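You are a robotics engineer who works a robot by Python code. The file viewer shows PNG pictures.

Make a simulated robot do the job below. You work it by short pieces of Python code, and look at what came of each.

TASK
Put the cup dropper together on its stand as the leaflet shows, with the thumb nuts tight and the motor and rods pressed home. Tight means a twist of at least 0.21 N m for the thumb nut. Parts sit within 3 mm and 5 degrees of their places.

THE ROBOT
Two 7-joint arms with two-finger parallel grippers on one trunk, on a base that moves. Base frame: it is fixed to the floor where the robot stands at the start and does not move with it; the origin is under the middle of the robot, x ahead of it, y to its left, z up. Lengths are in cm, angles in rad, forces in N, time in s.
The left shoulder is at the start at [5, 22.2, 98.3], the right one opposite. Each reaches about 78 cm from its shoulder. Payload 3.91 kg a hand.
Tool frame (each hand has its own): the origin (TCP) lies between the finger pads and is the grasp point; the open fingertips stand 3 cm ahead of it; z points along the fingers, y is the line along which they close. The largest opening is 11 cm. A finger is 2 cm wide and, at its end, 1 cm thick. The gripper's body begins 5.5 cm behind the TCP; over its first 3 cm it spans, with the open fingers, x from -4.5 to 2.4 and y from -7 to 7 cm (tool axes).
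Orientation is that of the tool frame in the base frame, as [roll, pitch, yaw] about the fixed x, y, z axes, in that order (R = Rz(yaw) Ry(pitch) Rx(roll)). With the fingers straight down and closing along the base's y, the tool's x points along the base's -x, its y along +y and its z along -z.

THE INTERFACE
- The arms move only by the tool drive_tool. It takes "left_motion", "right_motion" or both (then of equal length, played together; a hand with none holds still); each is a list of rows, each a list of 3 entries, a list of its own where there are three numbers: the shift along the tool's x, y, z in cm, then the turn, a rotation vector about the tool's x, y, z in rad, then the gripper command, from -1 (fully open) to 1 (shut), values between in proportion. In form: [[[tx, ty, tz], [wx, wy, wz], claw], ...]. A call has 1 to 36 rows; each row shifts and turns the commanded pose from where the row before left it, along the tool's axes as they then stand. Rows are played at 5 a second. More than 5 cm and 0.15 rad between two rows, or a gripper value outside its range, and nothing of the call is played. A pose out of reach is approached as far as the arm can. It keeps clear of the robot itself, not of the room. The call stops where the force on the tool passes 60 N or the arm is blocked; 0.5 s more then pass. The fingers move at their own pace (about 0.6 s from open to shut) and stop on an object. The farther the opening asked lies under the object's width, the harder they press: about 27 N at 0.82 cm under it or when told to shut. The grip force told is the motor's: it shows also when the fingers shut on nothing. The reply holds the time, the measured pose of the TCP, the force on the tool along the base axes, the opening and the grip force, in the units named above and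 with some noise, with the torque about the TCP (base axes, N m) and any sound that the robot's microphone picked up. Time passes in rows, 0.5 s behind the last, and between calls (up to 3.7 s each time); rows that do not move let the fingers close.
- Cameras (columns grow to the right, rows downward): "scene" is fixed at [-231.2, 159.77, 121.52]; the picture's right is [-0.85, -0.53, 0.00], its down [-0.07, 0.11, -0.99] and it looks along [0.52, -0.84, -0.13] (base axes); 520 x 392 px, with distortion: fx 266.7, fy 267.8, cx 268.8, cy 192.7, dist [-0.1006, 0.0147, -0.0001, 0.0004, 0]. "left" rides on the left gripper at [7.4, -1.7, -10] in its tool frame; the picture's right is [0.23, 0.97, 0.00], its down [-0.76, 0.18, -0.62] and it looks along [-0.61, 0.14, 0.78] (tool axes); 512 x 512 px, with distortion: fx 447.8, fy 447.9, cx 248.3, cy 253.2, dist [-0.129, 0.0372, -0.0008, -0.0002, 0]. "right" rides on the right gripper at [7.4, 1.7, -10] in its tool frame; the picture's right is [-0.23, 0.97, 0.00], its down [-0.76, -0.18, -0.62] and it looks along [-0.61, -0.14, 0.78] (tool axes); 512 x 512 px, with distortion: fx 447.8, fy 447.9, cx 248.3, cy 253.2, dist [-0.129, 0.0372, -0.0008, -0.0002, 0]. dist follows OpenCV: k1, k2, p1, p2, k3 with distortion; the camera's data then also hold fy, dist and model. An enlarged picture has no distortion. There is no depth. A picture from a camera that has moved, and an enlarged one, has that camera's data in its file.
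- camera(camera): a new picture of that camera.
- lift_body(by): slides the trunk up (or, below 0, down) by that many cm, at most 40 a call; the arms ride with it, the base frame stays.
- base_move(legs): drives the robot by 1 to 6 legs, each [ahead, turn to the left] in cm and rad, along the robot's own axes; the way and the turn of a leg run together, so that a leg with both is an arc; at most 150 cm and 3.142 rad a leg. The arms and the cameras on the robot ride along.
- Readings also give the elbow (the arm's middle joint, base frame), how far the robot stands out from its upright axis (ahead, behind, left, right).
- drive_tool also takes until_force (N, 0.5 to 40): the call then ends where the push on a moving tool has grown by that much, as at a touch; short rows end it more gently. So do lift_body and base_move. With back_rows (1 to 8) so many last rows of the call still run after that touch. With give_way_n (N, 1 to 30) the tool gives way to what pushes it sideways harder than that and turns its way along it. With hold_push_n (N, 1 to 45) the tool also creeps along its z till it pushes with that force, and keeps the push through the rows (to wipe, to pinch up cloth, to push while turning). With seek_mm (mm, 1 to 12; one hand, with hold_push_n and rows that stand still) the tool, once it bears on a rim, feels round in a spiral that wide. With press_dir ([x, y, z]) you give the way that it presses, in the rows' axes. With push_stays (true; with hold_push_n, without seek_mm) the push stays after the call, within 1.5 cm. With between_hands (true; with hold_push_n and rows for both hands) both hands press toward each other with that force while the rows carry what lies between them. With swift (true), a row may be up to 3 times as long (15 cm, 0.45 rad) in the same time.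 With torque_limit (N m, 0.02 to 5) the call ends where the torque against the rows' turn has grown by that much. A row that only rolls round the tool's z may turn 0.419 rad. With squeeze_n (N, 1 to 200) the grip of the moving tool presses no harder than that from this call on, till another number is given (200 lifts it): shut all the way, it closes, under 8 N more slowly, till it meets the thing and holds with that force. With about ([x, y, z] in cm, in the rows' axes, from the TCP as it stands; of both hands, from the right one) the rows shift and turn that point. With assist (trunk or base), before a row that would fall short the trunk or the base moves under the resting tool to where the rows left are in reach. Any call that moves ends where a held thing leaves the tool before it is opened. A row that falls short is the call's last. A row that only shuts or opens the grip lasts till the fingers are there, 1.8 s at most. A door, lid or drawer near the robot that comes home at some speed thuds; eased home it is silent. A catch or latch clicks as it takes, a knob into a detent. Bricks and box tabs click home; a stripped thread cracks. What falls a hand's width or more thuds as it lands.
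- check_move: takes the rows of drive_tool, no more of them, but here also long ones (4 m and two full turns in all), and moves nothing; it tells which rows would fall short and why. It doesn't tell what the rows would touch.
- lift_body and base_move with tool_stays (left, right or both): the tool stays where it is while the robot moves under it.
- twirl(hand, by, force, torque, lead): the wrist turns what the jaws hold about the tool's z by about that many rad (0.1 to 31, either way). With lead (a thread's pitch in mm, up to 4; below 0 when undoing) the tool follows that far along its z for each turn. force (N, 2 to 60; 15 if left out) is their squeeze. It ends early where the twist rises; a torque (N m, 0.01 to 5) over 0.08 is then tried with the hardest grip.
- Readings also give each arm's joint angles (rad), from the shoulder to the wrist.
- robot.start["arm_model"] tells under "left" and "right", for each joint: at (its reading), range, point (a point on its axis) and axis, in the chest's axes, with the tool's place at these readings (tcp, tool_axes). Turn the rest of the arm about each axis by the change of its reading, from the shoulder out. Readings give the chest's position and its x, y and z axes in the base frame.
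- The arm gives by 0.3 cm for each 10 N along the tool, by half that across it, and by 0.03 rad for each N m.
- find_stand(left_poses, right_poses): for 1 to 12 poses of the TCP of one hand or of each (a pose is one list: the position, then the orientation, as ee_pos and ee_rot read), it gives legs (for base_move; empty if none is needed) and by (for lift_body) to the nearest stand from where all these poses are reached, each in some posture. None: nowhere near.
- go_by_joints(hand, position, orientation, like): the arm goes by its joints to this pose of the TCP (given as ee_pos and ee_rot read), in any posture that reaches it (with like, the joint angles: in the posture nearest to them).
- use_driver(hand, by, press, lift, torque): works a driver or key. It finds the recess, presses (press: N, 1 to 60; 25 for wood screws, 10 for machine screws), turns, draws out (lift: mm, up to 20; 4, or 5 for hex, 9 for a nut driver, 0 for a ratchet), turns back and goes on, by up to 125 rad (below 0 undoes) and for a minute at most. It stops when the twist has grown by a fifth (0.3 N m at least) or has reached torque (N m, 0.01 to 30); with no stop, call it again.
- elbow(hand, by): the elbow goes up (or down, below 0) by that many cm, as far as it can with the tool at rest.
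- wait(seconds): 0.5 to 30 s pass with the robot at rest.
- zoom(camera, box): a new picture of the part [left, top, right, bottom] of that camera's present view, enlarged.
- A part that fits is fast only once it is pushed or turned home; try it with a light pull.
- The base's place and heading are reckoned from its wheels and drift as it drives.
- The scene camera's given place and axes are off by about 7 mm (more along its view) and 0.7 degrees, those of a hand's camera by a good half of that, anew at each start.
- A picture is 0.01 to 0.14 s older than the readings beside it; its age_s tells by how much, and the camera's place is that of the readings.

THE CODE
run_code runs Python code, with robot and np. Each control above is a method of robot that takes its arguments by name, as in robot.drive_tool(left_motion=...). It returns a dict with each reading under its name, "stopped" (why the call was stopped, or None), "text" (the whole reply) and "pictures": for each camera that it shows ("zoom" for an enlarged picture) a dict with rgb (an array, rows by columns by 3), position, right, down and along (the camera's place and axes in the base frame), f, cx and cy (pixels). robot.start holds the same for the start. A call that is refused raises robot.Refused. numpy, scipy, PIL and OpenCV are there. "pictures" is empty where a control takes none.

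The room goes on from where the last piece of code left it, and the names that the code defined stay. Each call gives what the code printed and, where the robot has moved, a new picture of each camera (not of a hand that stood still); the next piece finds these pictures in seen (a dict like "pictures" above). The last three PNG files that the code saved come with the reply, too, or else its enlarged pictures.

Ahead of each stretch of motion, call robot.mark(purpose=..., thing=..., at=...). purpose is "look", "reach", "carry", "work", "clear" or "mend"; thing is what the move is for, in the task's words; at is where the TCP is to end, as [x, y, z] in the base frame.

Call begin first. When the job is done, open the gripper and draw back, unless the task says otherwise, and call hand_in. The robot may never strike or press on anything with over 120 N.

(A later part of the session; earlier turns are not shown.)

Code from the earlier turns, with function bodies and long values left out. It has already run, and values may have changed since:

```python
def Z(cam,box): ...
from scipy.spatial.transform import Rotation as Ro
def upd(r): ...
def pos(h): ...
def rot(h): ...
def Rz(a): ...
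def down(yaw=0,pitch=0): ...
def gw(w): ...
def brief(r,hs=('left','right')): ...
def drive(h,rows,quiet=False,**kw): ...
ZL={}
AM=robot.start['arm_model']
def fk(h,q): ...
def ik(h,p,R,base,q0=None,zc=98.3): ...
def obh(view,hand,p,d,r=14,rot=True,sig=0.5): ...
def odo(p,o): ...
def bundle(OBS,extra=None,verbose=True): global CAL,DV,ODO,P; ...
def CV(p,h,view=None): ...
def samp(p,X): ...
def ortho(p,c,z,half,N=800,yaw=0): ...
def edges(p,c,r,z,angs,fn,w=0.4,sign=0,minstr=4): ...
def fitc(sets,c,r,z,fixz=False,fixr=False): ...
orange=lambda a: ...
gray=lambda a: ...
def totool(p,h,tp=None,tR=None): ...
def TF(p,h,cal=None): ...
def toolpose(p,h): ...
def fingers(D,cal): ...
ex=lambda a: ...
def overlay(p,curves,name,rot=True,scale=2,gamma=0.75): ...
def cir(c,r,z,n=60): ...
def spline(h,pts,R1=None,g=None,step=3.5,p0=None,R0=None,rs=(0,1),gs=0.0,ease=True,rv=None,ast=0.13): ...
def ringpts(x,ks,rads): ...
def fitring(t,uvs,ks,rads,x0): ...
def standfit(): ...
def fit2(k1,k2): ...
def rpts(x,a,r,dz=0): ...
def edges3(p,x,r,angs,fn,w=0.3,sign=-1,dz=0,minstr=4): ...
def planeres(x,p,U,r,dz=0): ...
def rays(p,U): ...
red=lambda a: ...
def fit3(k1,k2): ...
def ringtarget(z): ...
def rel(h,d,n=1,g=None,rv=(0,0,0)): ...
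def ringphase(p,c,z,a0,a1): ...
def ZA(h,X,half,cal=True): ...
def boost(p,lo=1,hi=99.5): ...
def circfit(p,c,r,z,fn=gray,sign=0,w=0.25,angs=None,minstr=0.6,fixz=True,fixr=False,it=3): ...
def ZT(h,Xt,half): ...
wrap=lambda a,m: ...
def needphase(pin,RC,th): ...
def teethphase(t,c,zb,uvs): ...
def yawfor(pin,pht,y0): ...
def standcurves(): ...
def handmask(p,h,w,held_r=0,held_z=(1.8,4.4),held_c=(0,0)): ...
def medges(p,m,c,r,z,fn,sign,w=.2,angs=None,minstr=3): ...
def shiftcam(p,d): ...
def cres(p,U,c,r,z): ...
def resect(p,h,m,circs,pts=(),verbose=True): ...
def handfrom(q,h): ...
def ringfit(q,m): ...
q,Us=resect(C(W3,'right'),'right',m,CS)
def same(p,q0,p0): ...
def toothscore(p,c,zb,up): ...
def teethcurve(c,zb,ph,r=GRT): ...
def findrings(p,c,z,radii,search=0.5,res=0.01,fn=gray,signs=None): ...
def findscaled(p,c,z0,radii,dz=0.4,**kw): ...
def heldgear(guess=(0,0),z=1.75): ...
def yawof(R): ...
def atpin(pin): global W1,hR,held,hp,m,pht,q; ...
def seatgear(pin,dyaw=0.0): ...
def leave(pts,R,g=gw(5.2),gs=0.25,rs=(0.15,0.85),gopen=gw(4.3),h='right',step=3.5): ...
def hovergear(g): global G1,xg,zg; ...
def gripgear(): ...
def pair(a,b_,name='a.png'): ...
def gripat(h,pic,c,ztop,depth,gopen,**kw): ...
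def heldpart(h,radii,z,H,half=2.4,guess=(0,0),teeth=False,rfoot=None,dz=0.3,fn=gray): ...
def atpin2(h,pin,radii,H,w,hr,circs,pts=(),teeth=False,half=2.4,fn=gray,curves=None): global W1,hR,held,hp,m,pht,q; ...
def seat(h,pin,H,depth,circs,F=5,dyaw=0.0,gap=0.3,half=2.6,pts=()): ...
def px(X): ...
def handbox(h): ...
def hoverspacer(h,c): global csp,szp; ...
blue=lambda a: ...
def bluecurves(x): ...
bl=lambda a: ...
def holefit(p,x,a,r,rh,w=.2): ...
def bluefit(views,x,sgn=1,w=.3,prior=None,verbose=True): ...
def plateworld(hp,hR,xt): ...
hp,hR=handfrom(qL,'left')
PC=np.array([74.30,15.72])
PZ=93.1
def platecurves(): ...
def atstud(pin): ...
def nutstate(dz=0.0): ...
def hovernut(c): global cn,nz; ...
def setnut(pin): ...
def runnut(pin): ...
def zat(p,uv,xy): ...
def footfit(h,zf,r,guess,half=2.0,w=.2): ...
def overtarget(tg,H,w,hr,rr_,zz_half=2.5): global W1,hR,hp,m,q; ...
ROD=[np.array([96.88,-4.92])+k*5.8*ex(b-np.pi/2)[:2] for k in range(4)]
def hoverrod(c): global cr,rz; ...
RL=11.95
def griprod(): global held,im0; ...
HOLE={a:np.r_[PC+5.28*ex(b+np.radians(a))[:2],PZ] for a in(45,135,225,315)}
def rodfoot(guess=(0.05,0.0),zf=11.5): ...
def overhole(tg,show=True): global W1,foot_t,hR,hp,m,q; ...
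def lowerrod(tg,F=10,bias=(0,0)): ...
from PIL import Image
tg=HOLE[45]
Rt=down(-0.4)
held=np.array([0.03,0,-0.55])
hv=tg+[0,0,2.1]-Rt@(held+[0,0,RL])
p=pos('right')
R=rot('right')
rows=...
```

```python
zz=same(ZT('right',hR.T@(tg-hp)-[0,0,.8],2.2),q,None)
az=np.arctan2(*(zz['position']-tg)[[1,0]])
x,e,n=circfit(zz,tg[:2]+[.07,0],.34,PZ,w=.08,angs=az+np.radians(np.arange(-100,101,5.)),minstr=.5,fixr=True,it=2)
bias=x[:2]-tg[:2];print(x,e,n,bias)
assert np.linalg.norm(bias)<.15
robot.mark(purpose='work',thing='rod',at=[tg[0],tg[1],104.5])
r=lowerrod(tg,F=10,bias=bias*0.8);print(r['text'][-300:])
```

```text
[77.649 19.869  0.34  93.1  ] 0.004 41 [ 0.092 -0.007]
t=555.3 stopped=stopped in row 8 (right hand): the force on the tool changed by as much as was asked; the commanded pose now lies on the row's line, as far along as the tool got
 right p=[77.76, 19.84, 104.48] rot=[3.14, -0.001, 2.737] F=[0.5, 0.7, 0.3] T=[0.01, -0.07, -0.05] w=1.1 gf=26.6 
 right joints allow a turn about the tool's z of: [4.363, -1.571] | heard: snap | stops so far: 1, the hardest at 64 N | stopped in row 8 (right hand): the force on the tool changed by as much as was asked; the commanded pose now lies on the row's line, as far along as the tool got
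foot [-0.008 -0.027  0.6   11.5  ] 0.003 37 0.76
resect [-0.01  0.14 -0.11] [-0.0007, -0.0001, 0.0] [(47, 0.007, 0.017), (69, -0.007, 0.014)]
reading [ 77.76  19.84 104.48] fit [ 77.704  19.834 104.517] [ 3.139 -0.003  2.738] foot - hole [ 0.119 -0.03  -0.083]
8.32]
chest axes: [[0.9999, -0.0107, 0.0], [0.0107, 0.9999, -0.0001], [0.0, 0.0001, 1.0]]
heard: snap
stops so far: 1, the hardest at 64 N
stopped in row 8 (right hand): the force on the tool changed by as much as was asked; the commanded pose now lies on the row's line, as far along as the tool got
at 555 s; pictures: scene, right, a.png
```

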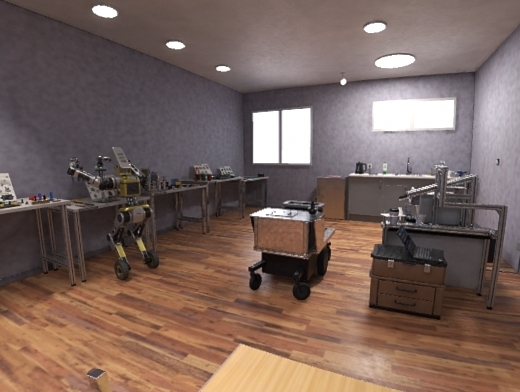

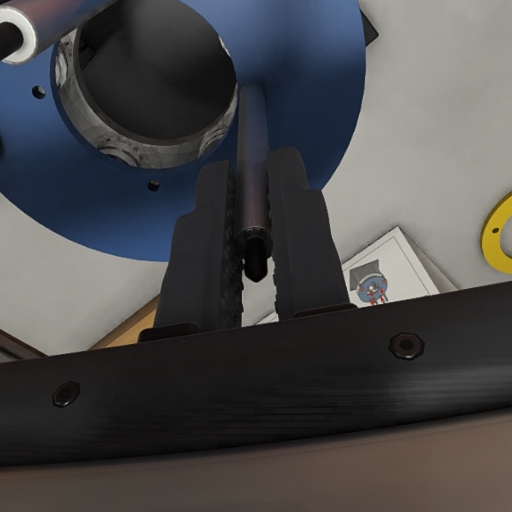

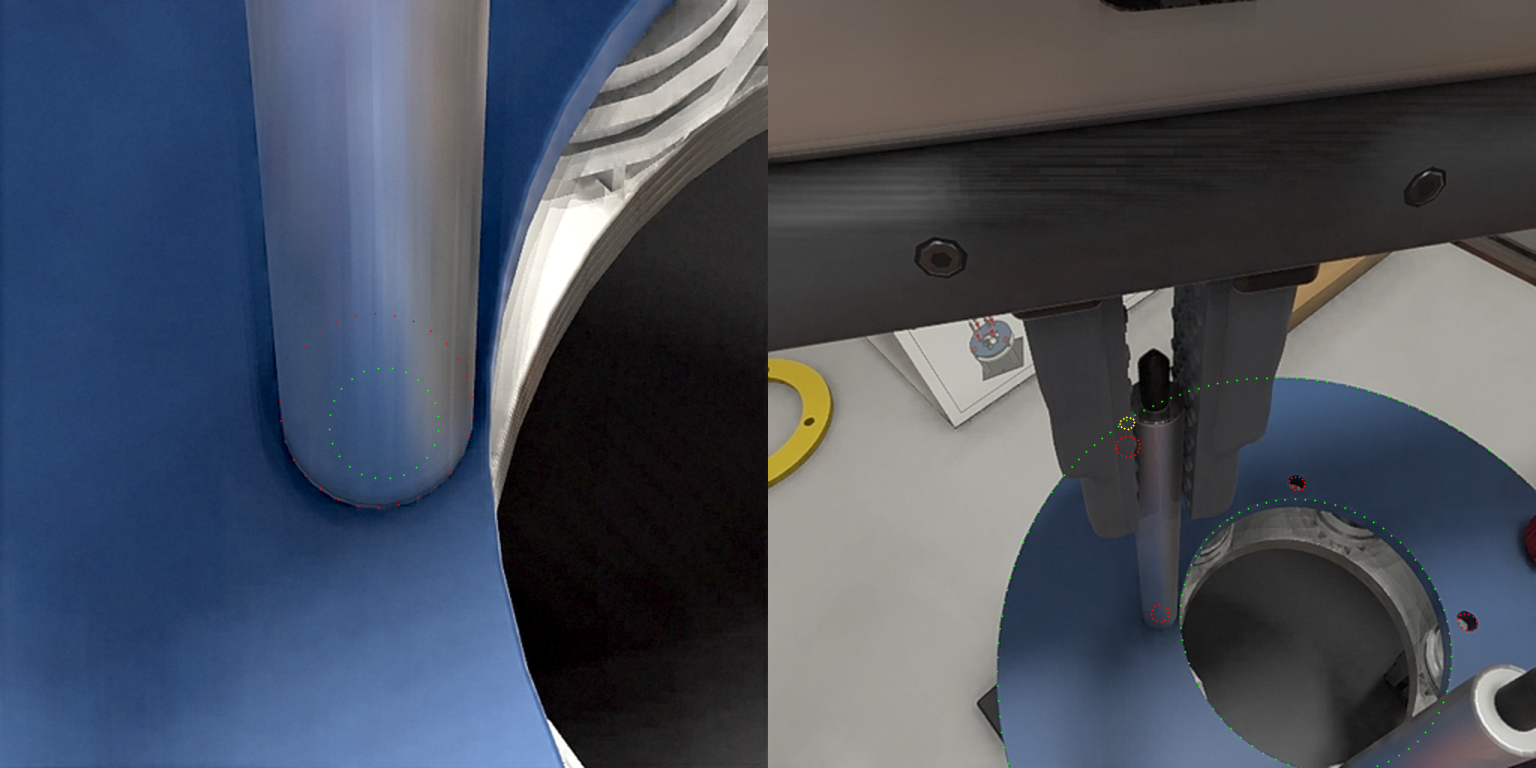

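```python
print(r['text'])
L=robot.camera(camera='left')['pictures']['left']
Image.fromarray(L['rgb']).resize((1024,1024)).save('l.png')
def pose(p,R): return [float(x) for x in p]+[float(x) for x in Ro.from_matrix(R).as_euler('xyz')]
for nm,pp,yw in (('near',[107,32.9],1.75),('near2',[107,32.9],4.89),('left',[111.5,39.4],.18),('right',[113.5,28.4],.18)):
    try:
        f=robot.find_stand(left_poses=[pose(pp+[79.2],down(yw)),pose(pp+[84],down(yw))]);print(nm,f['text'][:300])
    except Exception as e: print(nm,e)
for k in (2,3):
    f=robot.find_stand(right_poses=[pose(list(ROD[k])+[90],down(-.5)),pose(list(ROD[k])+[96],down(-.5))]);print(k,f['text'][:300])
```

```text
time: 555.3
left_ee_pos: [84.07, 43.98, 103.04]
left_ee_rot: [-3.139, 0.001, -2.918]
left_wrist_force: [0.0, -0.4, 0.0]
left_ft_torque: [0.02, 0.02, 0.0]
left_gripper_width: 5.01
left_grasp_force: 0.0
left_joint angles: [2.349, 0.88, -1.951, 1.396, -1.136, 1.887, -2.416]
left_elbow: [59.35, 55.68, 112.25]
right_ee_pos: [77.76, 19.84, 104.48]
right_ee_rot: [3.14, -0.001, 2.737]
right_wrist_force: [0.5, 0.7, 0.3]
right_ft_torque: [0.01, -0.07, -0.05]
right_gripper_width: 1.1
right_grasp_force: 26.6
right_joint angles: [2.288, -0.094, -1.689, 1.098, -0.848, 1.733, -1.538]
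right_elbow: [65.99, -6.14, 117.62]
right joints allow a turn about the tool's z of: [4.363, -1.571]
trunk travel left (down, up): [-22.6, 25.7]
robot x, y, heading: [38.78, 11.97, -0.011]
stands out: [49.6, 29.3, 50.7, 29.3]
chest position: [38.94, 11.73, 98.32]
chest axes: [[0.9999, -0.0107, 0.0], [0.0107, 0.9999, -0.0001], [0.0, 0.0001, 1.0]]
heard: snap
stops so far: 1, the hardest at 64 N
stopped in row 8 (right hand): the force on the tool changed by as much as was asked; the commanded pose now lies on the row's line, as far along as the tool got
near legs: [[0.0, -1.047]]
by: -10.0
near2 legs: [[0.0, -1.047]]
by: -10.0
left legs: None
by: None
right legs: [[0.0, -1.047]]
by: -10.0
2 legs: [[0.0, 0.524]]
by: 10.0
3 legs: [[0.0, -1.571], [7.5, 0.0], [0.0, 2.094]]
by: 10.0
at 555 s; pictures: scene, l.png
```

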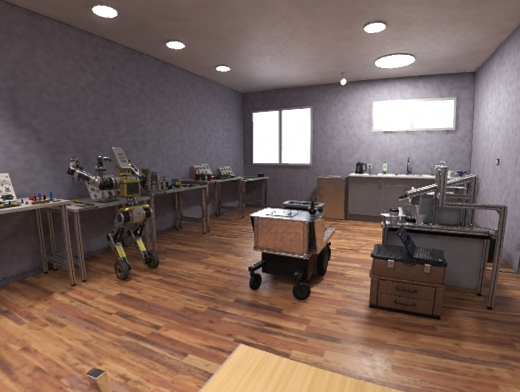

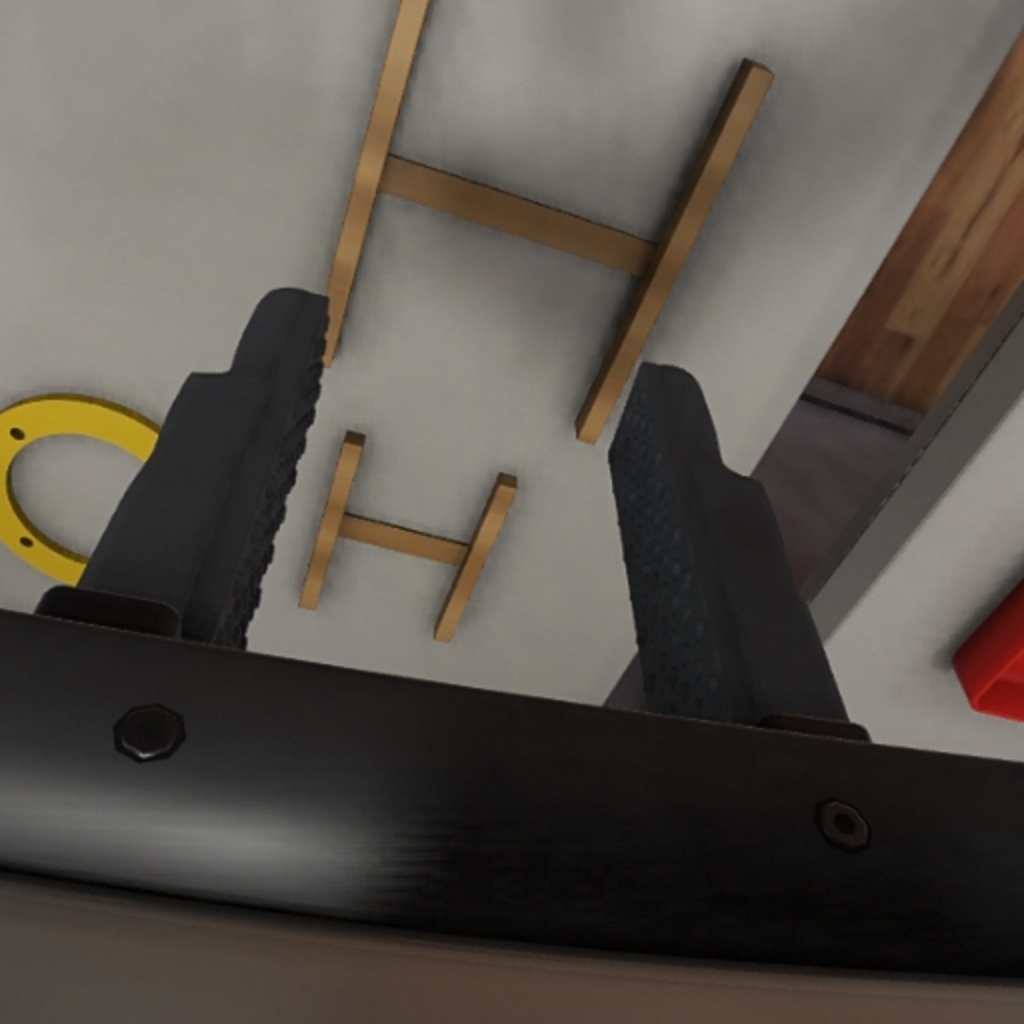

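```python
RC=np.array([112.5,33.9]);ra=0.18
def gp(k,r=5.6): a=ra+k*np.pi/2;return RC+r*np.array([np.cos(a),np.sin(a)])
for base in ((38.8,11.9,-.011),(42.8,11.9,-.011),(44,11.9,-.011),(45,11.9,-.011),(44,11.9,-.15),(44,11.9,-.3)):
    out=[]
    for nm,k,yw in (('near',2,ra+np.pi/2),('near2',2,ra+1.5*np.pi),('left',1,ra),('right',3,ra)):
        e,qq=ik('left',np.r_[gp(k),79.2],down(yw),base);out.append((nm,round(e,2),round(qq[3],2)))
    for k in (2,3):
        for z in (90,96):
            e,qq=ik('right',np.r_[ROD[k],z],down(-.5),base);out.append((k,z,round(e,2),round(qq[3],2)))
    for a in (225,315):
        e,qq=ik('right',HOLE[a]+[0,0,11.5],down(-.4),base);out.append((a,round(e,2),round(qq[3],2)))
    print(base,out)
print(AM['left']['range'])
```

```text
(38.8, 11.9, -0.011) [('near', np.float64(3.09), np.float64(0.14)), ('near2', np.float64(15.2), np.float64(1.42)), ('left', np.float64(6.53), np.float64(0.14)), ('right', np.float64(8.02), np.float64(0.14)), (2, 90, np.float64(0.0), np.float64(0.74)), (2, 96, np.float64(0.0), np.float64(0.54)), (3, 90, np.float64(0.0), np.float64(0.51)), (3, 96, np.float64(0.27), np.float64(0.14)), (225, np.float64(0.0), np.float64(1.62)), (315, np.float64(0.0), np.float64(1.32))]
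(42.8, 11.9, -0.011) [('near', np.float64(0.19), np.float64(0.14)), ('near2', np.float64(13.81), np.float64(1.55)), ('left', np.float64(3.62), np.float64(0.14)), ('right', np.float64(5.09), np.float64(0.14)), (2, 90, np.float64(0.0), np.float64(1.09)), (2, 96, np.float64(0.0), np.float64(0.96)), (3, 90, np.float64(0.0), np.float64(0.96)), (3, 96, np.float64(0.0), np.float64(0.82)), (225, np.float64(0.0), np.float64(1.74)), (315, np.float64(0.0), np.float64(1.48))]
(44, 11.9, -0.011) [('near', np.float64(0.0), np.float64(0.5)), ('near2', np.float64(13.41), np.float64(1.59)), ('left', np.float64(2.75), np.float64(0.14)), ('right', np.float64(4.22), np.float64(0.14)), (2, 90, np.float64(0.0), np.float64(1.17)), (2, 96, np.float64(0.0), np.float64(1.06)), (3, 90, np.float64(0.0), np.float64(1.05)), (3, 96, np.float64(0.0), np.float64(0.92)), (225, np.float64(0.0), np.float64(1.77)), (315, np.float64(0.0), np.float64(1.52))]
(45, 11.9, -0.011) [('near', np.float64(0.0), np.float64(0.65)), ('near2', np.float64(13.07), np.float64(1.62)), ('left', np.float64(2.02), np.float64(0.15)), ('right', np.float64(3.5), np.float64(0.14)), (2, 90, np.float64(0.0), np.float64(1.24)), (2, 96, np.float64(0.0), np.float64(1.13)), (3, 90, np.float64(0.0), np.float64(1.12)), (3, 96, np.float64(0.0), np.float64(1.0)), (225, np.float64(0.0), np.float64(1.79)), (315, np.float64(0.0), np.float64(1.55))]
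(44, 11.9, -0.15) [('near', np.float64(0.0), np.float64(0.88)), ('near2', np.float64(12.69), np.float64(1.67)), ('left', np.float64(0.64), np.float64(0.18)), ('right', np.float64(1.98), np.float64(0.14)), (2, 90, np.float64(0.0), np.float64(0.94)), (2, 96, np.float64(0.0), np.float64(0.8)), (3, 90, np.float64(0.0), np.float64(0.79)), (3, 96, np.float64(0.0), np.float64(0.61)), (225, np.float64(0.0), np.float64(1.67)), (315, np.float64(0.0), np.float64(1.39))]
(44, 11.9, -0.3) [('near', np.float64(0.0), np.float64(1.13)), ('near2', np.float64(12.21), np.float64(1.76)), ('left', np.float64(0.0), np.float64(0.66)), ('right', np.float64(0.0), np.float64(0.38)), (2, 90, np.float64(0.0), np.float64(0.57)), (2, 96, np.float64(0.05), np.float64(0.14)), (3, 90, np.float64(0.13), np.float64(0.14)), (3, 96, np.float64(1.14), np.float64(0.14)), (225, np.float64(0.0), np.float64(1.56)), (315, np.float64(0.0), np.float64(1.24))]
[[-1.15192, 2.96706], [-0.40143, 2.56563], [-2.56563, 2.56563], [0.03491, 2.51327], [-2.86234, 2.86234], [-2.00713, 2.00713], [-3.00197, 3.00197]]
at 555 s; pictures: none, as the robot has not moved
```

```python
s1=Z('scene',[30,140,190,300]);s2=Z('scene',[70,165,130,225])
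pair(boost(s1)['rgb'] if isinstance(boost(s1),dict) else boost(s1),boost(s2)['rgb'] if isinstance(boost(s2),dict) else boost(s2))
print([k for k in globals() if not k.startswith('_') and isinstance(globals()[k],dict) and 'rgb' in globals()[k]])
print(ZL.keys())
```

```text
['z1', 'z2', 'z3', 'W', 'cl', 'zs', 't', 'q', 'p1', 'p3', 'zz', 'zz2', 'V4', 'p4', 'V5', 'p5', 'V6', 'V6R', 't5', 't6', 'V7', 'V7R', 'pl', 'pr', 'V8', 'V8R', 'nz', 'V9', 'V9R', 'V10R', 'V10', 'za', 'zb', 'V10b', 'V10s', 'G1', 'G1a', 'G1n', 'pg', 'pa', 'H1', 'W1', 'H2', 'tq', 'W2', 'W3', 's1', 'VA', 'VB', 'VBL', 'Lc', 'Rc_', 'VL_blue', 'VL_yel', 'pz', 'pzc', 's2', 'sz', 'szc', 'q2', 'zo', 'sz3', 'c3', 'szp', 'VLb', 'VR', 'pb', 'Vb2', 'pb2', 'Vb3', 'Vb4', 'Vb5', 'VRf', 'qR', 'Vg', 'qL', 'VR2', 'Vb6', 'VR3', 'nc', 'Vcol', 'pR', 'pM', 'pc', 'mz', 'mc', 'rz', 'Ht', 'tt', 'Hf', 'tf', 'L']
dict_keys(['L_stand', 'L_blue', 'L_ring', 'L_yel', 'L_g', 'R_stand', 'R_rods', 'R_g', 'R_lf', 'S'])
at 555 s; pictures: a.png
```

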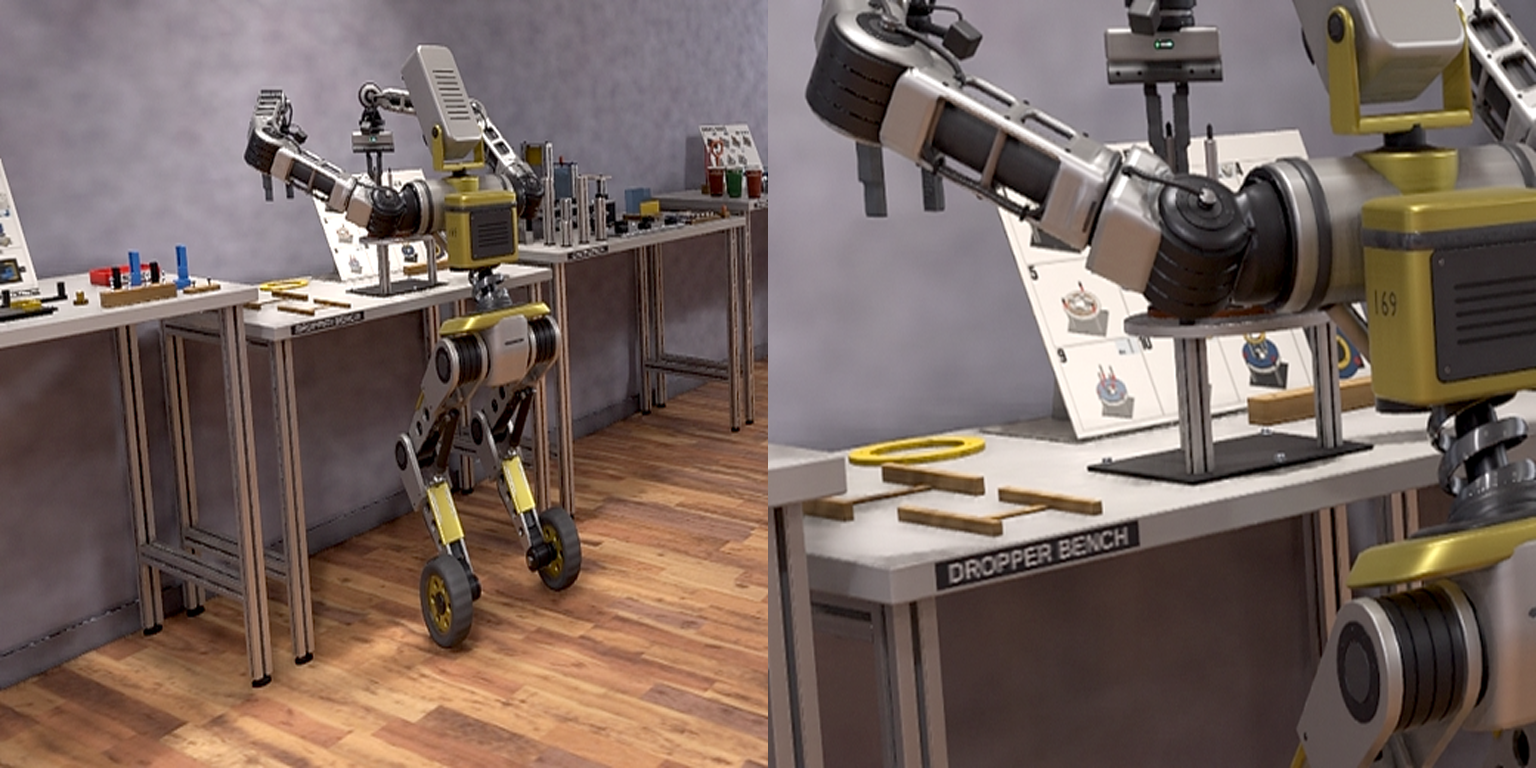

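```python
s3=Z('scene',[100,185,160,245])
bc=np.array([38.78,11.97]);bh=-.011
def B(x,y,z): return np.r_[bc+Rz(bh)[:2,:2]@[x,y],z]
def line(a,b_,n=40): return np.array(a)+np.linspace(0,1,n)[:,None]*(np.array(b_)-np.array(a))
edge=lambda y,z:[58-(y-12)*np.tan(.1207),y,z]
cur=[(line(edge(-40,76.1),edge(60,76.1),200),(255,0,0)),(line(B(0,0,55),B(0,0,110),56),(0,255,0)),(line(B(-15,0,70),B(15,0,70),31),(0,255,255)),(line(B(0,-20,70),B(0,20,70),41),(0,255,255)),(cir(PC,10.75,93.1,80),(255,0,255))]
im=overlay(boost(s3),cur,'a.png',gamma=1)
```

```text
at 555 s; pictures: a.png
```

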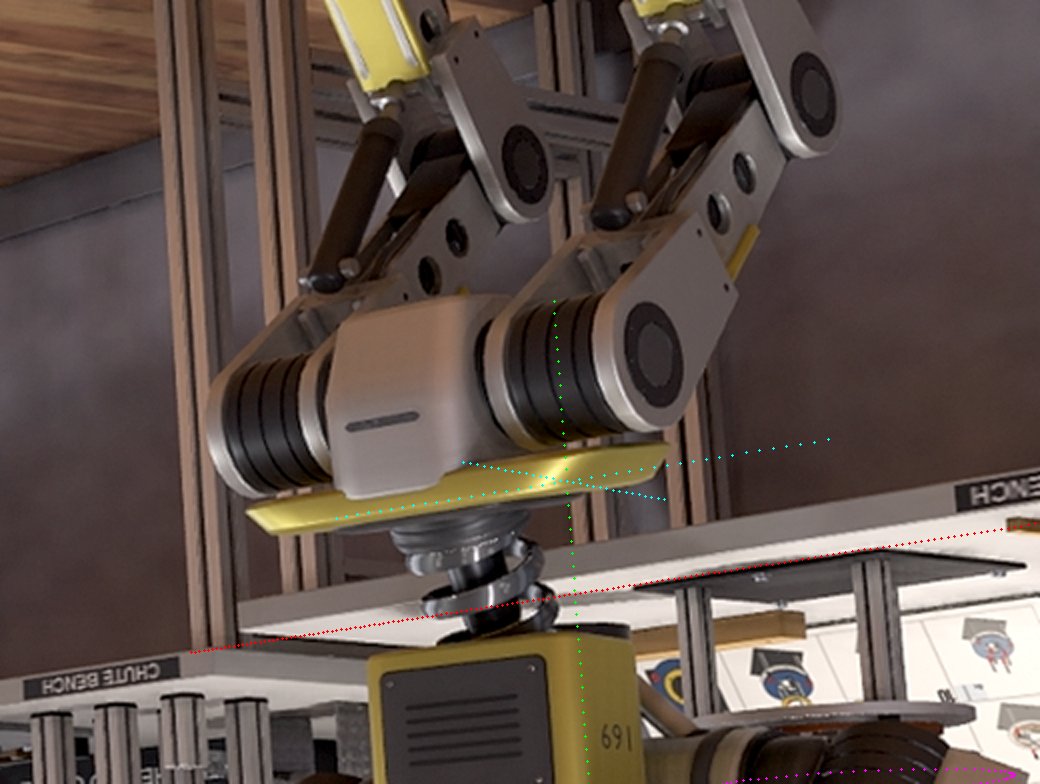

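```python
d_,th=5.3,-0.08
b0=np.array([38.78,11.97,-.011])
b1=np.r_[b0[:2]+Rz(b0[2])[:2,:2]@[d_*np.sin(th)/th,d_*(1-np.cos(th))/th],b0[2]+th]
def before(P): return np.r_[b0[:2]+Rz(-th)[:2,:2]@(np.array(P[:2])-b1[:2]),P[2]]
pre=before(np.r_[ROD[2]+[.06,.05],96.5]);print(b1,pre)
robot.mark(purpose='reach',thing='rod',at=[ROD[2][0],ROD[2][1],90.05])
p=pos('right')
r=leave([p+[0,0,3.5],p+[1.0,-1.0,6.5],[85,9,109],[92.5,-6,101],pre],down(-0.5-th),g=gw(3.4),gopen=gw(3.4))
assert r['stopped'] is None
r=upd(robot.base_move(legs=[[d_,th]]));brief(r,('left','right'));print(r['robot x, y, heading'])
hoverrod(ROD[2])
```

```text
[44.072 11.7   -0.091] [ 95.116 -11.689  96.5  ]
t=559.2 stopped=None
 right p=[94.97, -11.56, 96.61] rot=[3.141, -0.003, 2.721] F=[-0.2, 0.2, 0.9] T=[-0.02, -0.02, 0.01] w=3.38 gf=0.0 
 right joints allow a turn about the tool's z of: [5.411, -0.698] | stops so far: 1, the hardest at 64 N
t=560.4 stopped=None
 left p=[91.56, 40.15, 103.01] rot=[-3.141, 0.003, -2.996] F=[0.8, -0.3, -1.0] T=[-0.01, -0.01, 0.01] w=5.01 gf=0.1
 right p=[98.41, -16.19, 96.64] rot=[-3.141, -0.001, 2.641] F=[0.2, -0.6, 0.8] T=[0.01, 0.0, -0.01] w=3.38 gf=0.0 
 stops so far: 1, the hardest at 64 N
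[44.39, 11.67, -0.084]
rod [ 98.377 -16.366] 0.638 [ 98.369 -16.13   96.674]
at 560 s; pictures: scene, right, left, a.png
```

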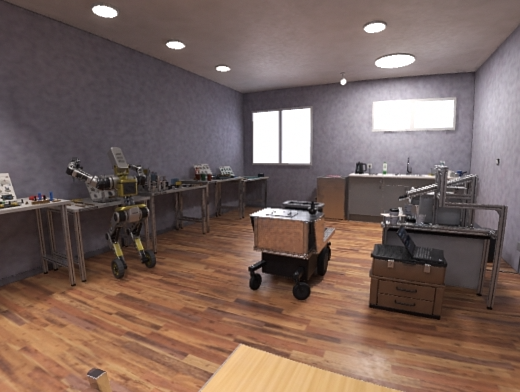

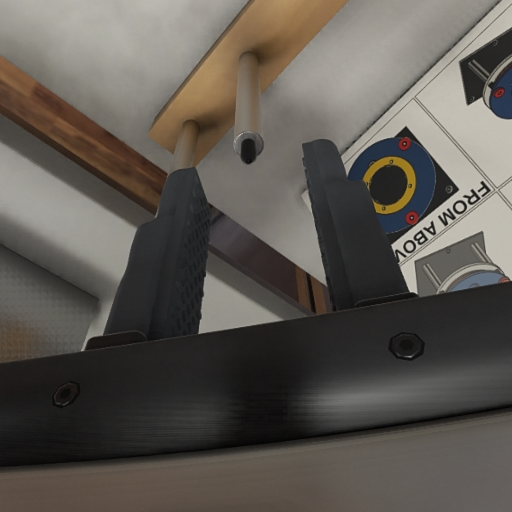

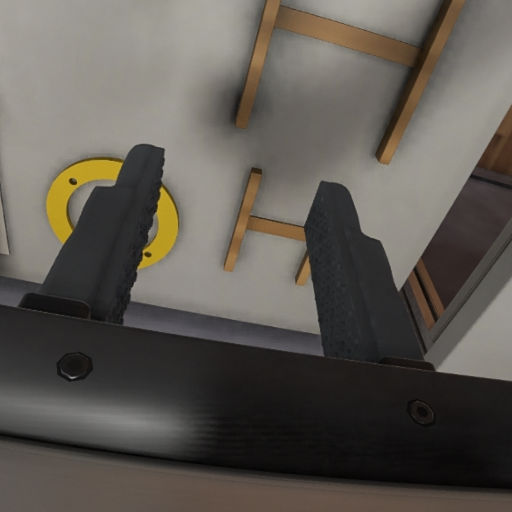

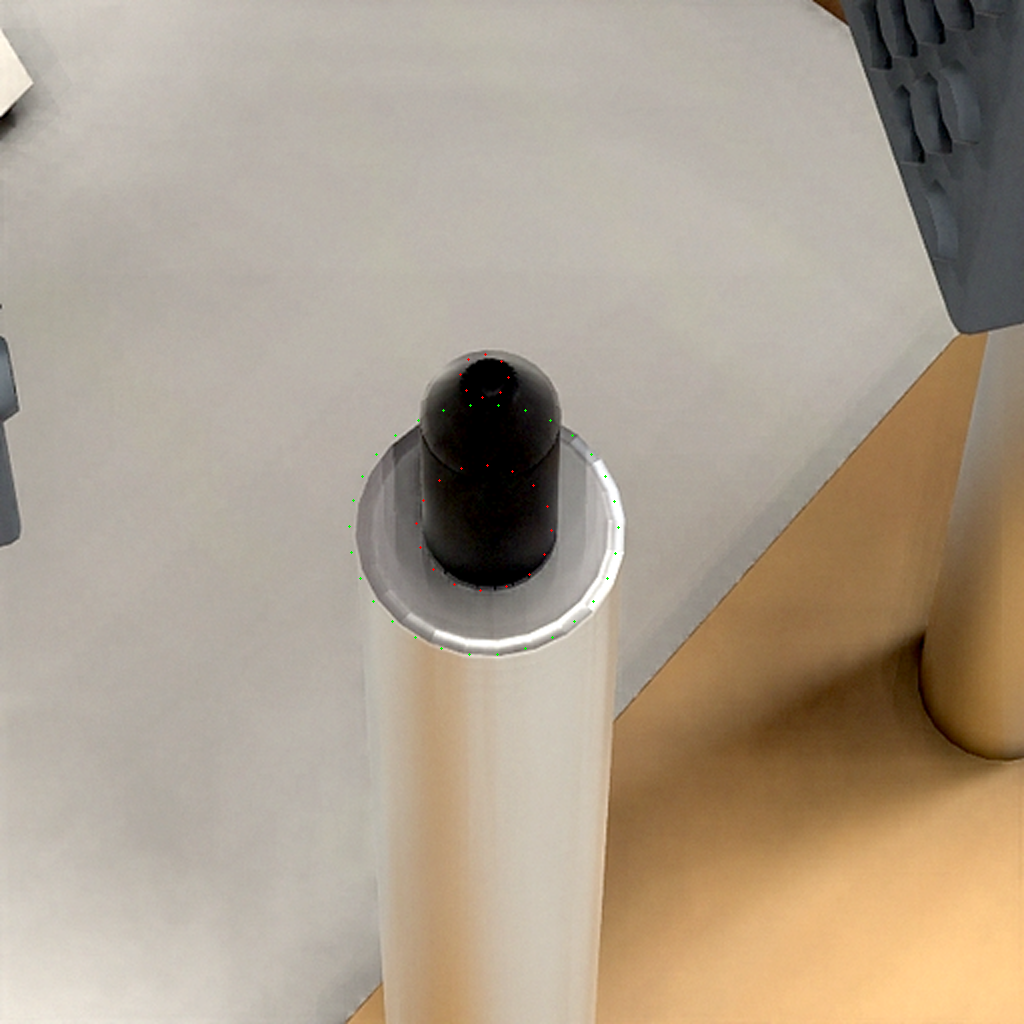

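```python
griprod()
print(rodfoot()[0])
```

```text
t=562.0 stopped=None
 right p=[98.41, -16.6, 89.94] rot=[-3.139, -0.001, 2.641] F=[0.2, -0.9, -0.6] T=[0.01, 0.02, -0.03] w=1.09 gf=26.9 
 right joints allow a turn about the tool's z of: [5.411, -0.698] | stops so far: 1, the hardest at 64 N
held [ 0.22  0.02 -0.5 ] 0.351
foot [ 0.215  0.016  0.6   11.5  ] 0.002 37 0.66
[ 0.215  0.016 11.5  ]
at 562 s; pictures: scene, right, 580_zoom.png, 582_zoom.png
```

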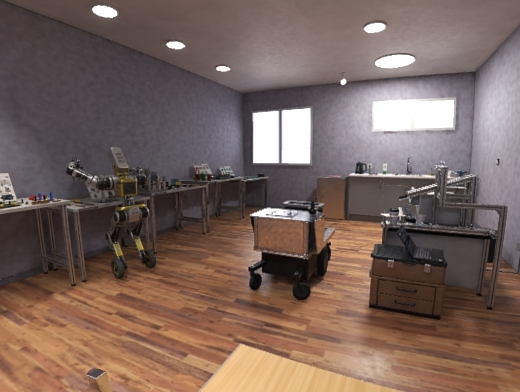

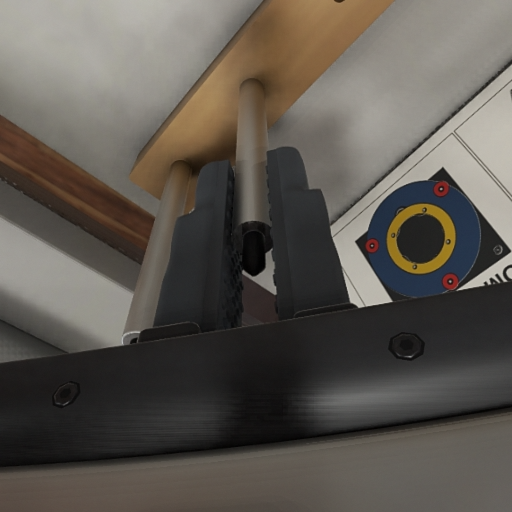

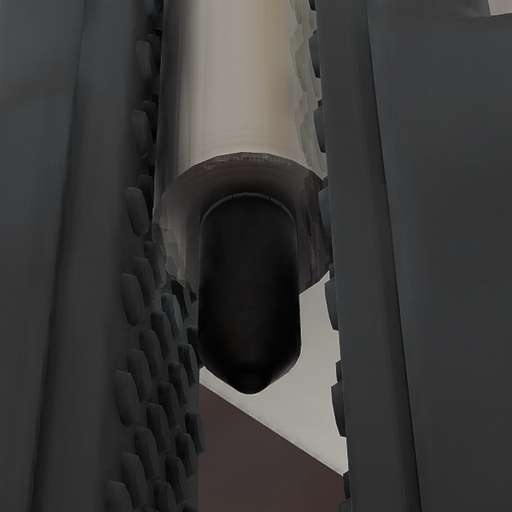

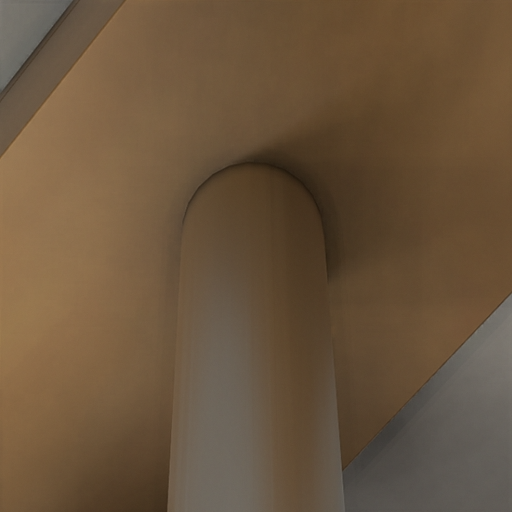

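```python
tg=HOLE[225];Rt=down(-0.4);held=np.array([0.19,0.01,-0.55])
hv=tg+[0,0,2.1]-Rt@(held+[0,0,RL])
robot.mark(purpose='carry',thing='rod',at=[tg[0],tg[1],104.55])
p=pos('right');R=rot('right')
rows=rel('right',[0,0,2.5],2)+spline('right',[p+[-0.7,0.6,7],[93,-11,103.5],[85,-3,109.3],[76,7,110],hv+[0.5,-0.4,2.2],hv],Rt,p0=p+[0,0,2.5],R0=R,rs=(0.1,0.8))
r=drive('right',rows)
overhole(tg)
def holebias():
    zz=same(ZT('right',hR.T@(tg-hp)-[0,0,.8],2.2),q,None)
    az=np.arctan2(*(zz['position']-tg)[[1,0]])
    x,e,n=circfit(zz,tg[:2],.34,PZ,w=.14,angs=az+np.radians(np.arange(-80,81,5.)),minstr=.5,fixr=True,it=3)
    print('hole',x,e,n,x[:2]-tg[:2]);return x[:2]-tg[:2]
bias=holebias()
```

```text
t=566.0 stopped=None
 right p=[71.11, 11.44, 106.51] rot=[-3.141, 0.001, 2.746] F=[-0.5, 0.6, -0.6] T=[0.04, 0.0, 0.04] w=1.09 gf=27.6 
 right joints allow a turn about the tool's z of: [1.571, -1.92] | stops so far: 1, the hardest at 64 N
foot [ 0.213  0.001  0.6   11.5  ] 0.001 37 0.72
resect [ 0.02  0.05 -0.07] [0.0004, -0.0034, 0.0002] [(36, -0.001, 0.012), (84, 0.006, 0.017)]
reading [ 71.11  11.44 106.51] fit [ 71.145  11.396 106.555] [3.139 0.003 2.745] foot - hole [-0.058 -0.074  1.955]
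hole [71.069 11.552  0.34  93.1  ] 0.003 33 [ 0.026 -0.012]
at 566 s; pictures: scene, right, a.png
```

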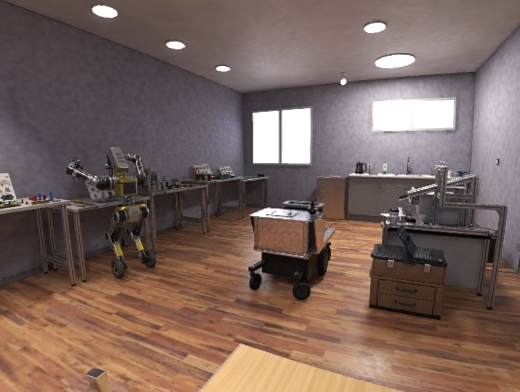

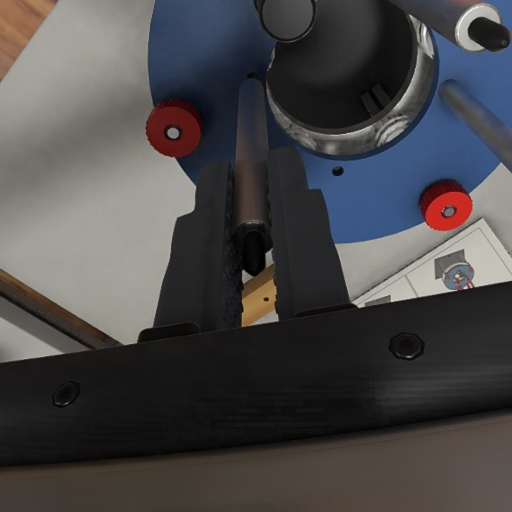

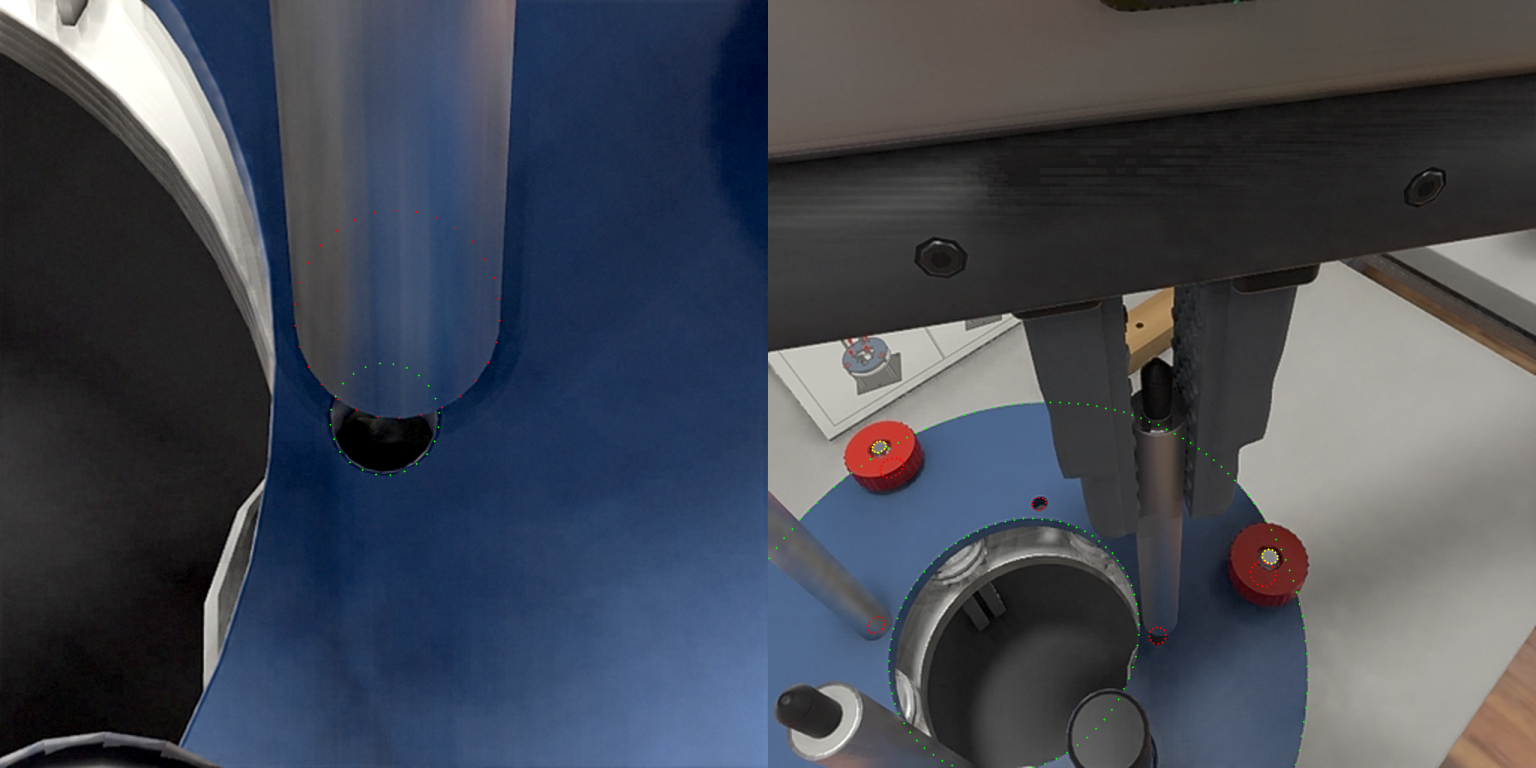

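```python
robot.mark(purpose='work',thing='rod',at=[tg[0],tg[1],104.5])
r=lowerrod(tg,F=10,bias=bias)
```

```text
t=567.8 stopped=stopped in row 6 (right hand): the force on the tool changed by as much as was asked; the commanded pose now lies on the row's line, as far along as the tool got
 right p=[71.16, 11.57, 105.3] rot=[-3.141, 0.001, 2.746] F=[0.8, -0.1, 1.1] T=[0.0, -0.05, 0.01] w=1.09 gf=26.6 
 right joints allow a turn about the tool's z of: [1.745, -1.92] | stops so far: 1, the hardest at 64 N | stopped in row 6 (right hand): the force on the tool changed by as much as was asked; the commanded pose now lies on the row's line, as far along as the tool got
foot [ 0.213 -0.009  0.6   11.5  ] 0.001 37 0.79
resect [ 0.07 -0.07 -0.13] [-0.0005, -0.0021, -0.0002] [(39, 0.0, 0.016), (73, 0.01, 0.016)]
reading [ 71.16  11.57 105.3 ] fit [ 71.209  11.645 105.355] [3.14  0.004 2.743] foot - hole [0.014 0.151 0.754]
at 568 s; pictures: scene, right, a.png
```

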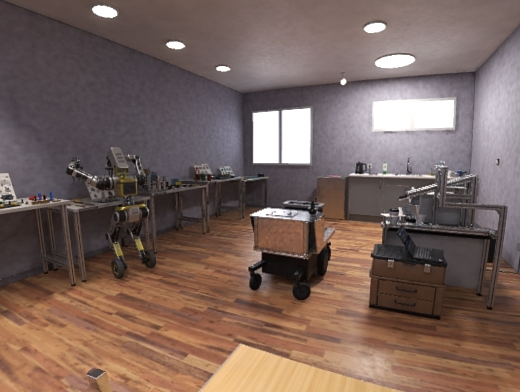

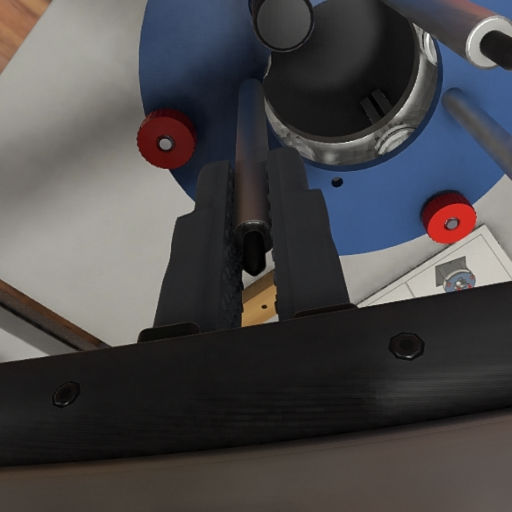

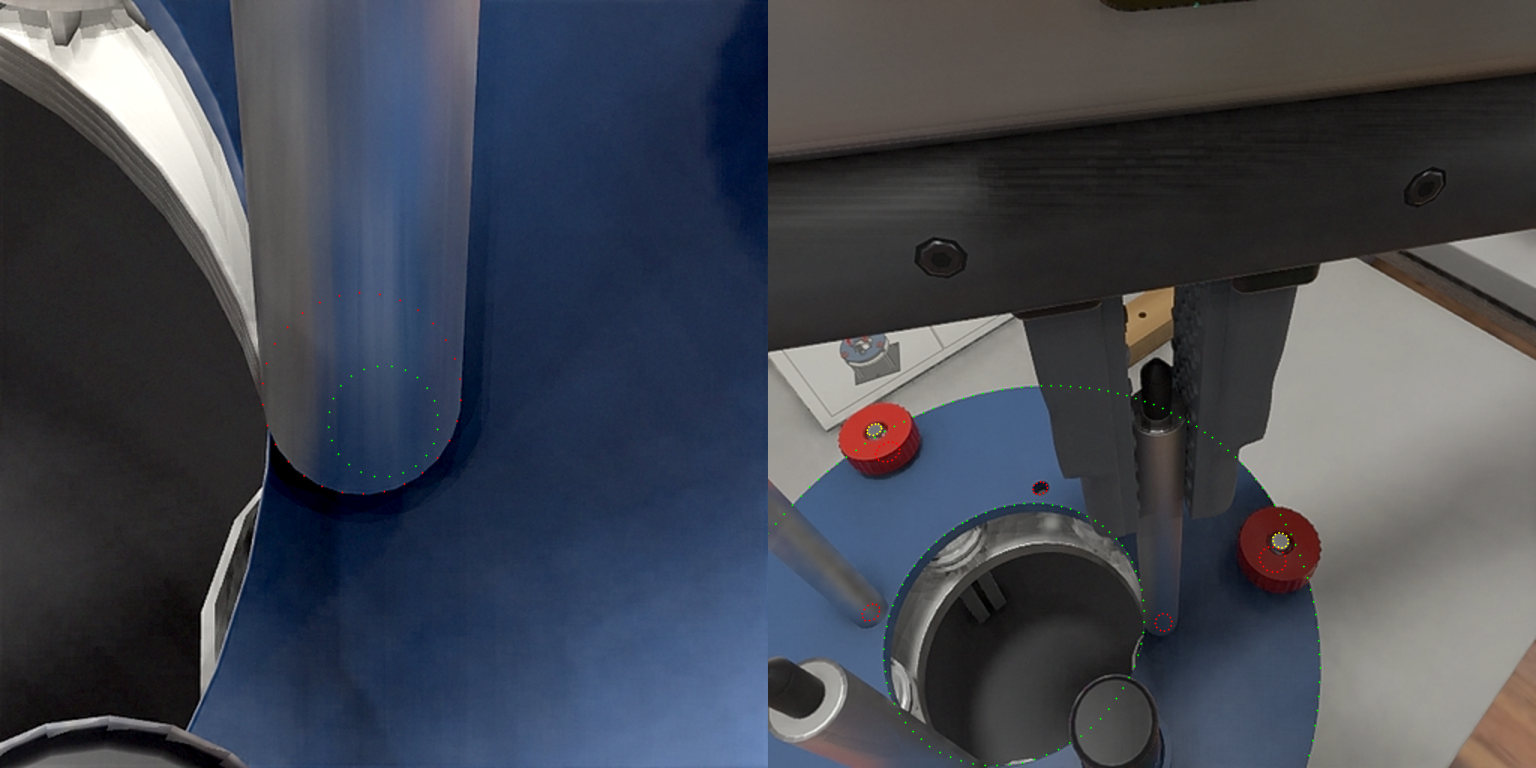

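```python
robot.mark(purpose='mend',thing='rod',at=[tg[0],tg[1],104.5])
off=hp+hR@foot_t-tg-np.r_[bias,0]
r=drive('right',rel('right',[-off[0],-off[1],0.1],1))
overhole(tg,show=False)
off=hp+hR@foot_t-tg-np.r_[bias,0];print(off)
if np.linalg.norm(off[:2])<0.075:
    robot.mark(purpose='work',thing='rod',at=[tg[0],tg[1],104.5])
    r=drive('right',rel('right',[-off[0]*.5,-off[1]*.5,-.2],1)+rel('right',[0,0,-1.3],5),until_force=10);overhole(tg)
```

```text
t=568.1 stopped=None
 right p=[71.15, 11.54, 105.43] rot=[-3.139, 0.001, 2.746] F=[-1.3, -0.4, -1.2] T=[0.01, 0.01, 0.01] w=1.09 gf=27.3 
 right joints allow a turn about the tool's z of: [1.92, -1.92] | stops so far: 1, the hardest at 64 N
foot [ 0.213 -0.011  0.6   11.5  ] 0.001 37 0.8
resect [-0.01  0.04 -0.2 ] [0.0019, -0.0027, 0.0001] [(39, -0.004, 0.012), (79, 0.005, 0.019)]
reading [ 71.15  11.54 105.43] fit [ 71.209  11.467 105.39 ] [3.139 0.002 2.746] foot - hole [-0.001 -0.013  0.79 ]
[-0.028 -0.001  0.79 ]
t=570.0 stopped=stopped in row 6 (right hand): the force on the tool changed by as much as was asked; the commanded pose now lies on the row's line, as far along as the tool got
 right p=[71.25, 11.39, 104.55] rot=[3.14, 0.001, 2.746] F=[0.7, 0.8, -0.8] T=[0.04, -0.06, -0.03] w=1.09 gf=27.3 
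 right joints allow a turn about the tool's z of: [2.094, -1.92] | heard: snap | stops so far: 1, the hardest at 64 N | stopped in row 6 (right hand): the force on the tool changed by as much as was asked; the commanded pose now lies on the row's line, as far along as the tool got
foot [ 0.225 -0.015  0.6   11.5  ] 0.002 37 0.74
resect [ 0.01 -0.05 -0.11] [-0.0021, -0.0021, -0.0002] [(37, -0.002, 0.015), (77, 0.01, 0.014)]
reading [ 71.25  11.39 104.55] fit [ 71.235  11.482 104.548] [3.14  0.005 2.744] foot - hole [ 0.034 -0.013 -0.053]
at 570 s; pictures: scene, right, a.png
```

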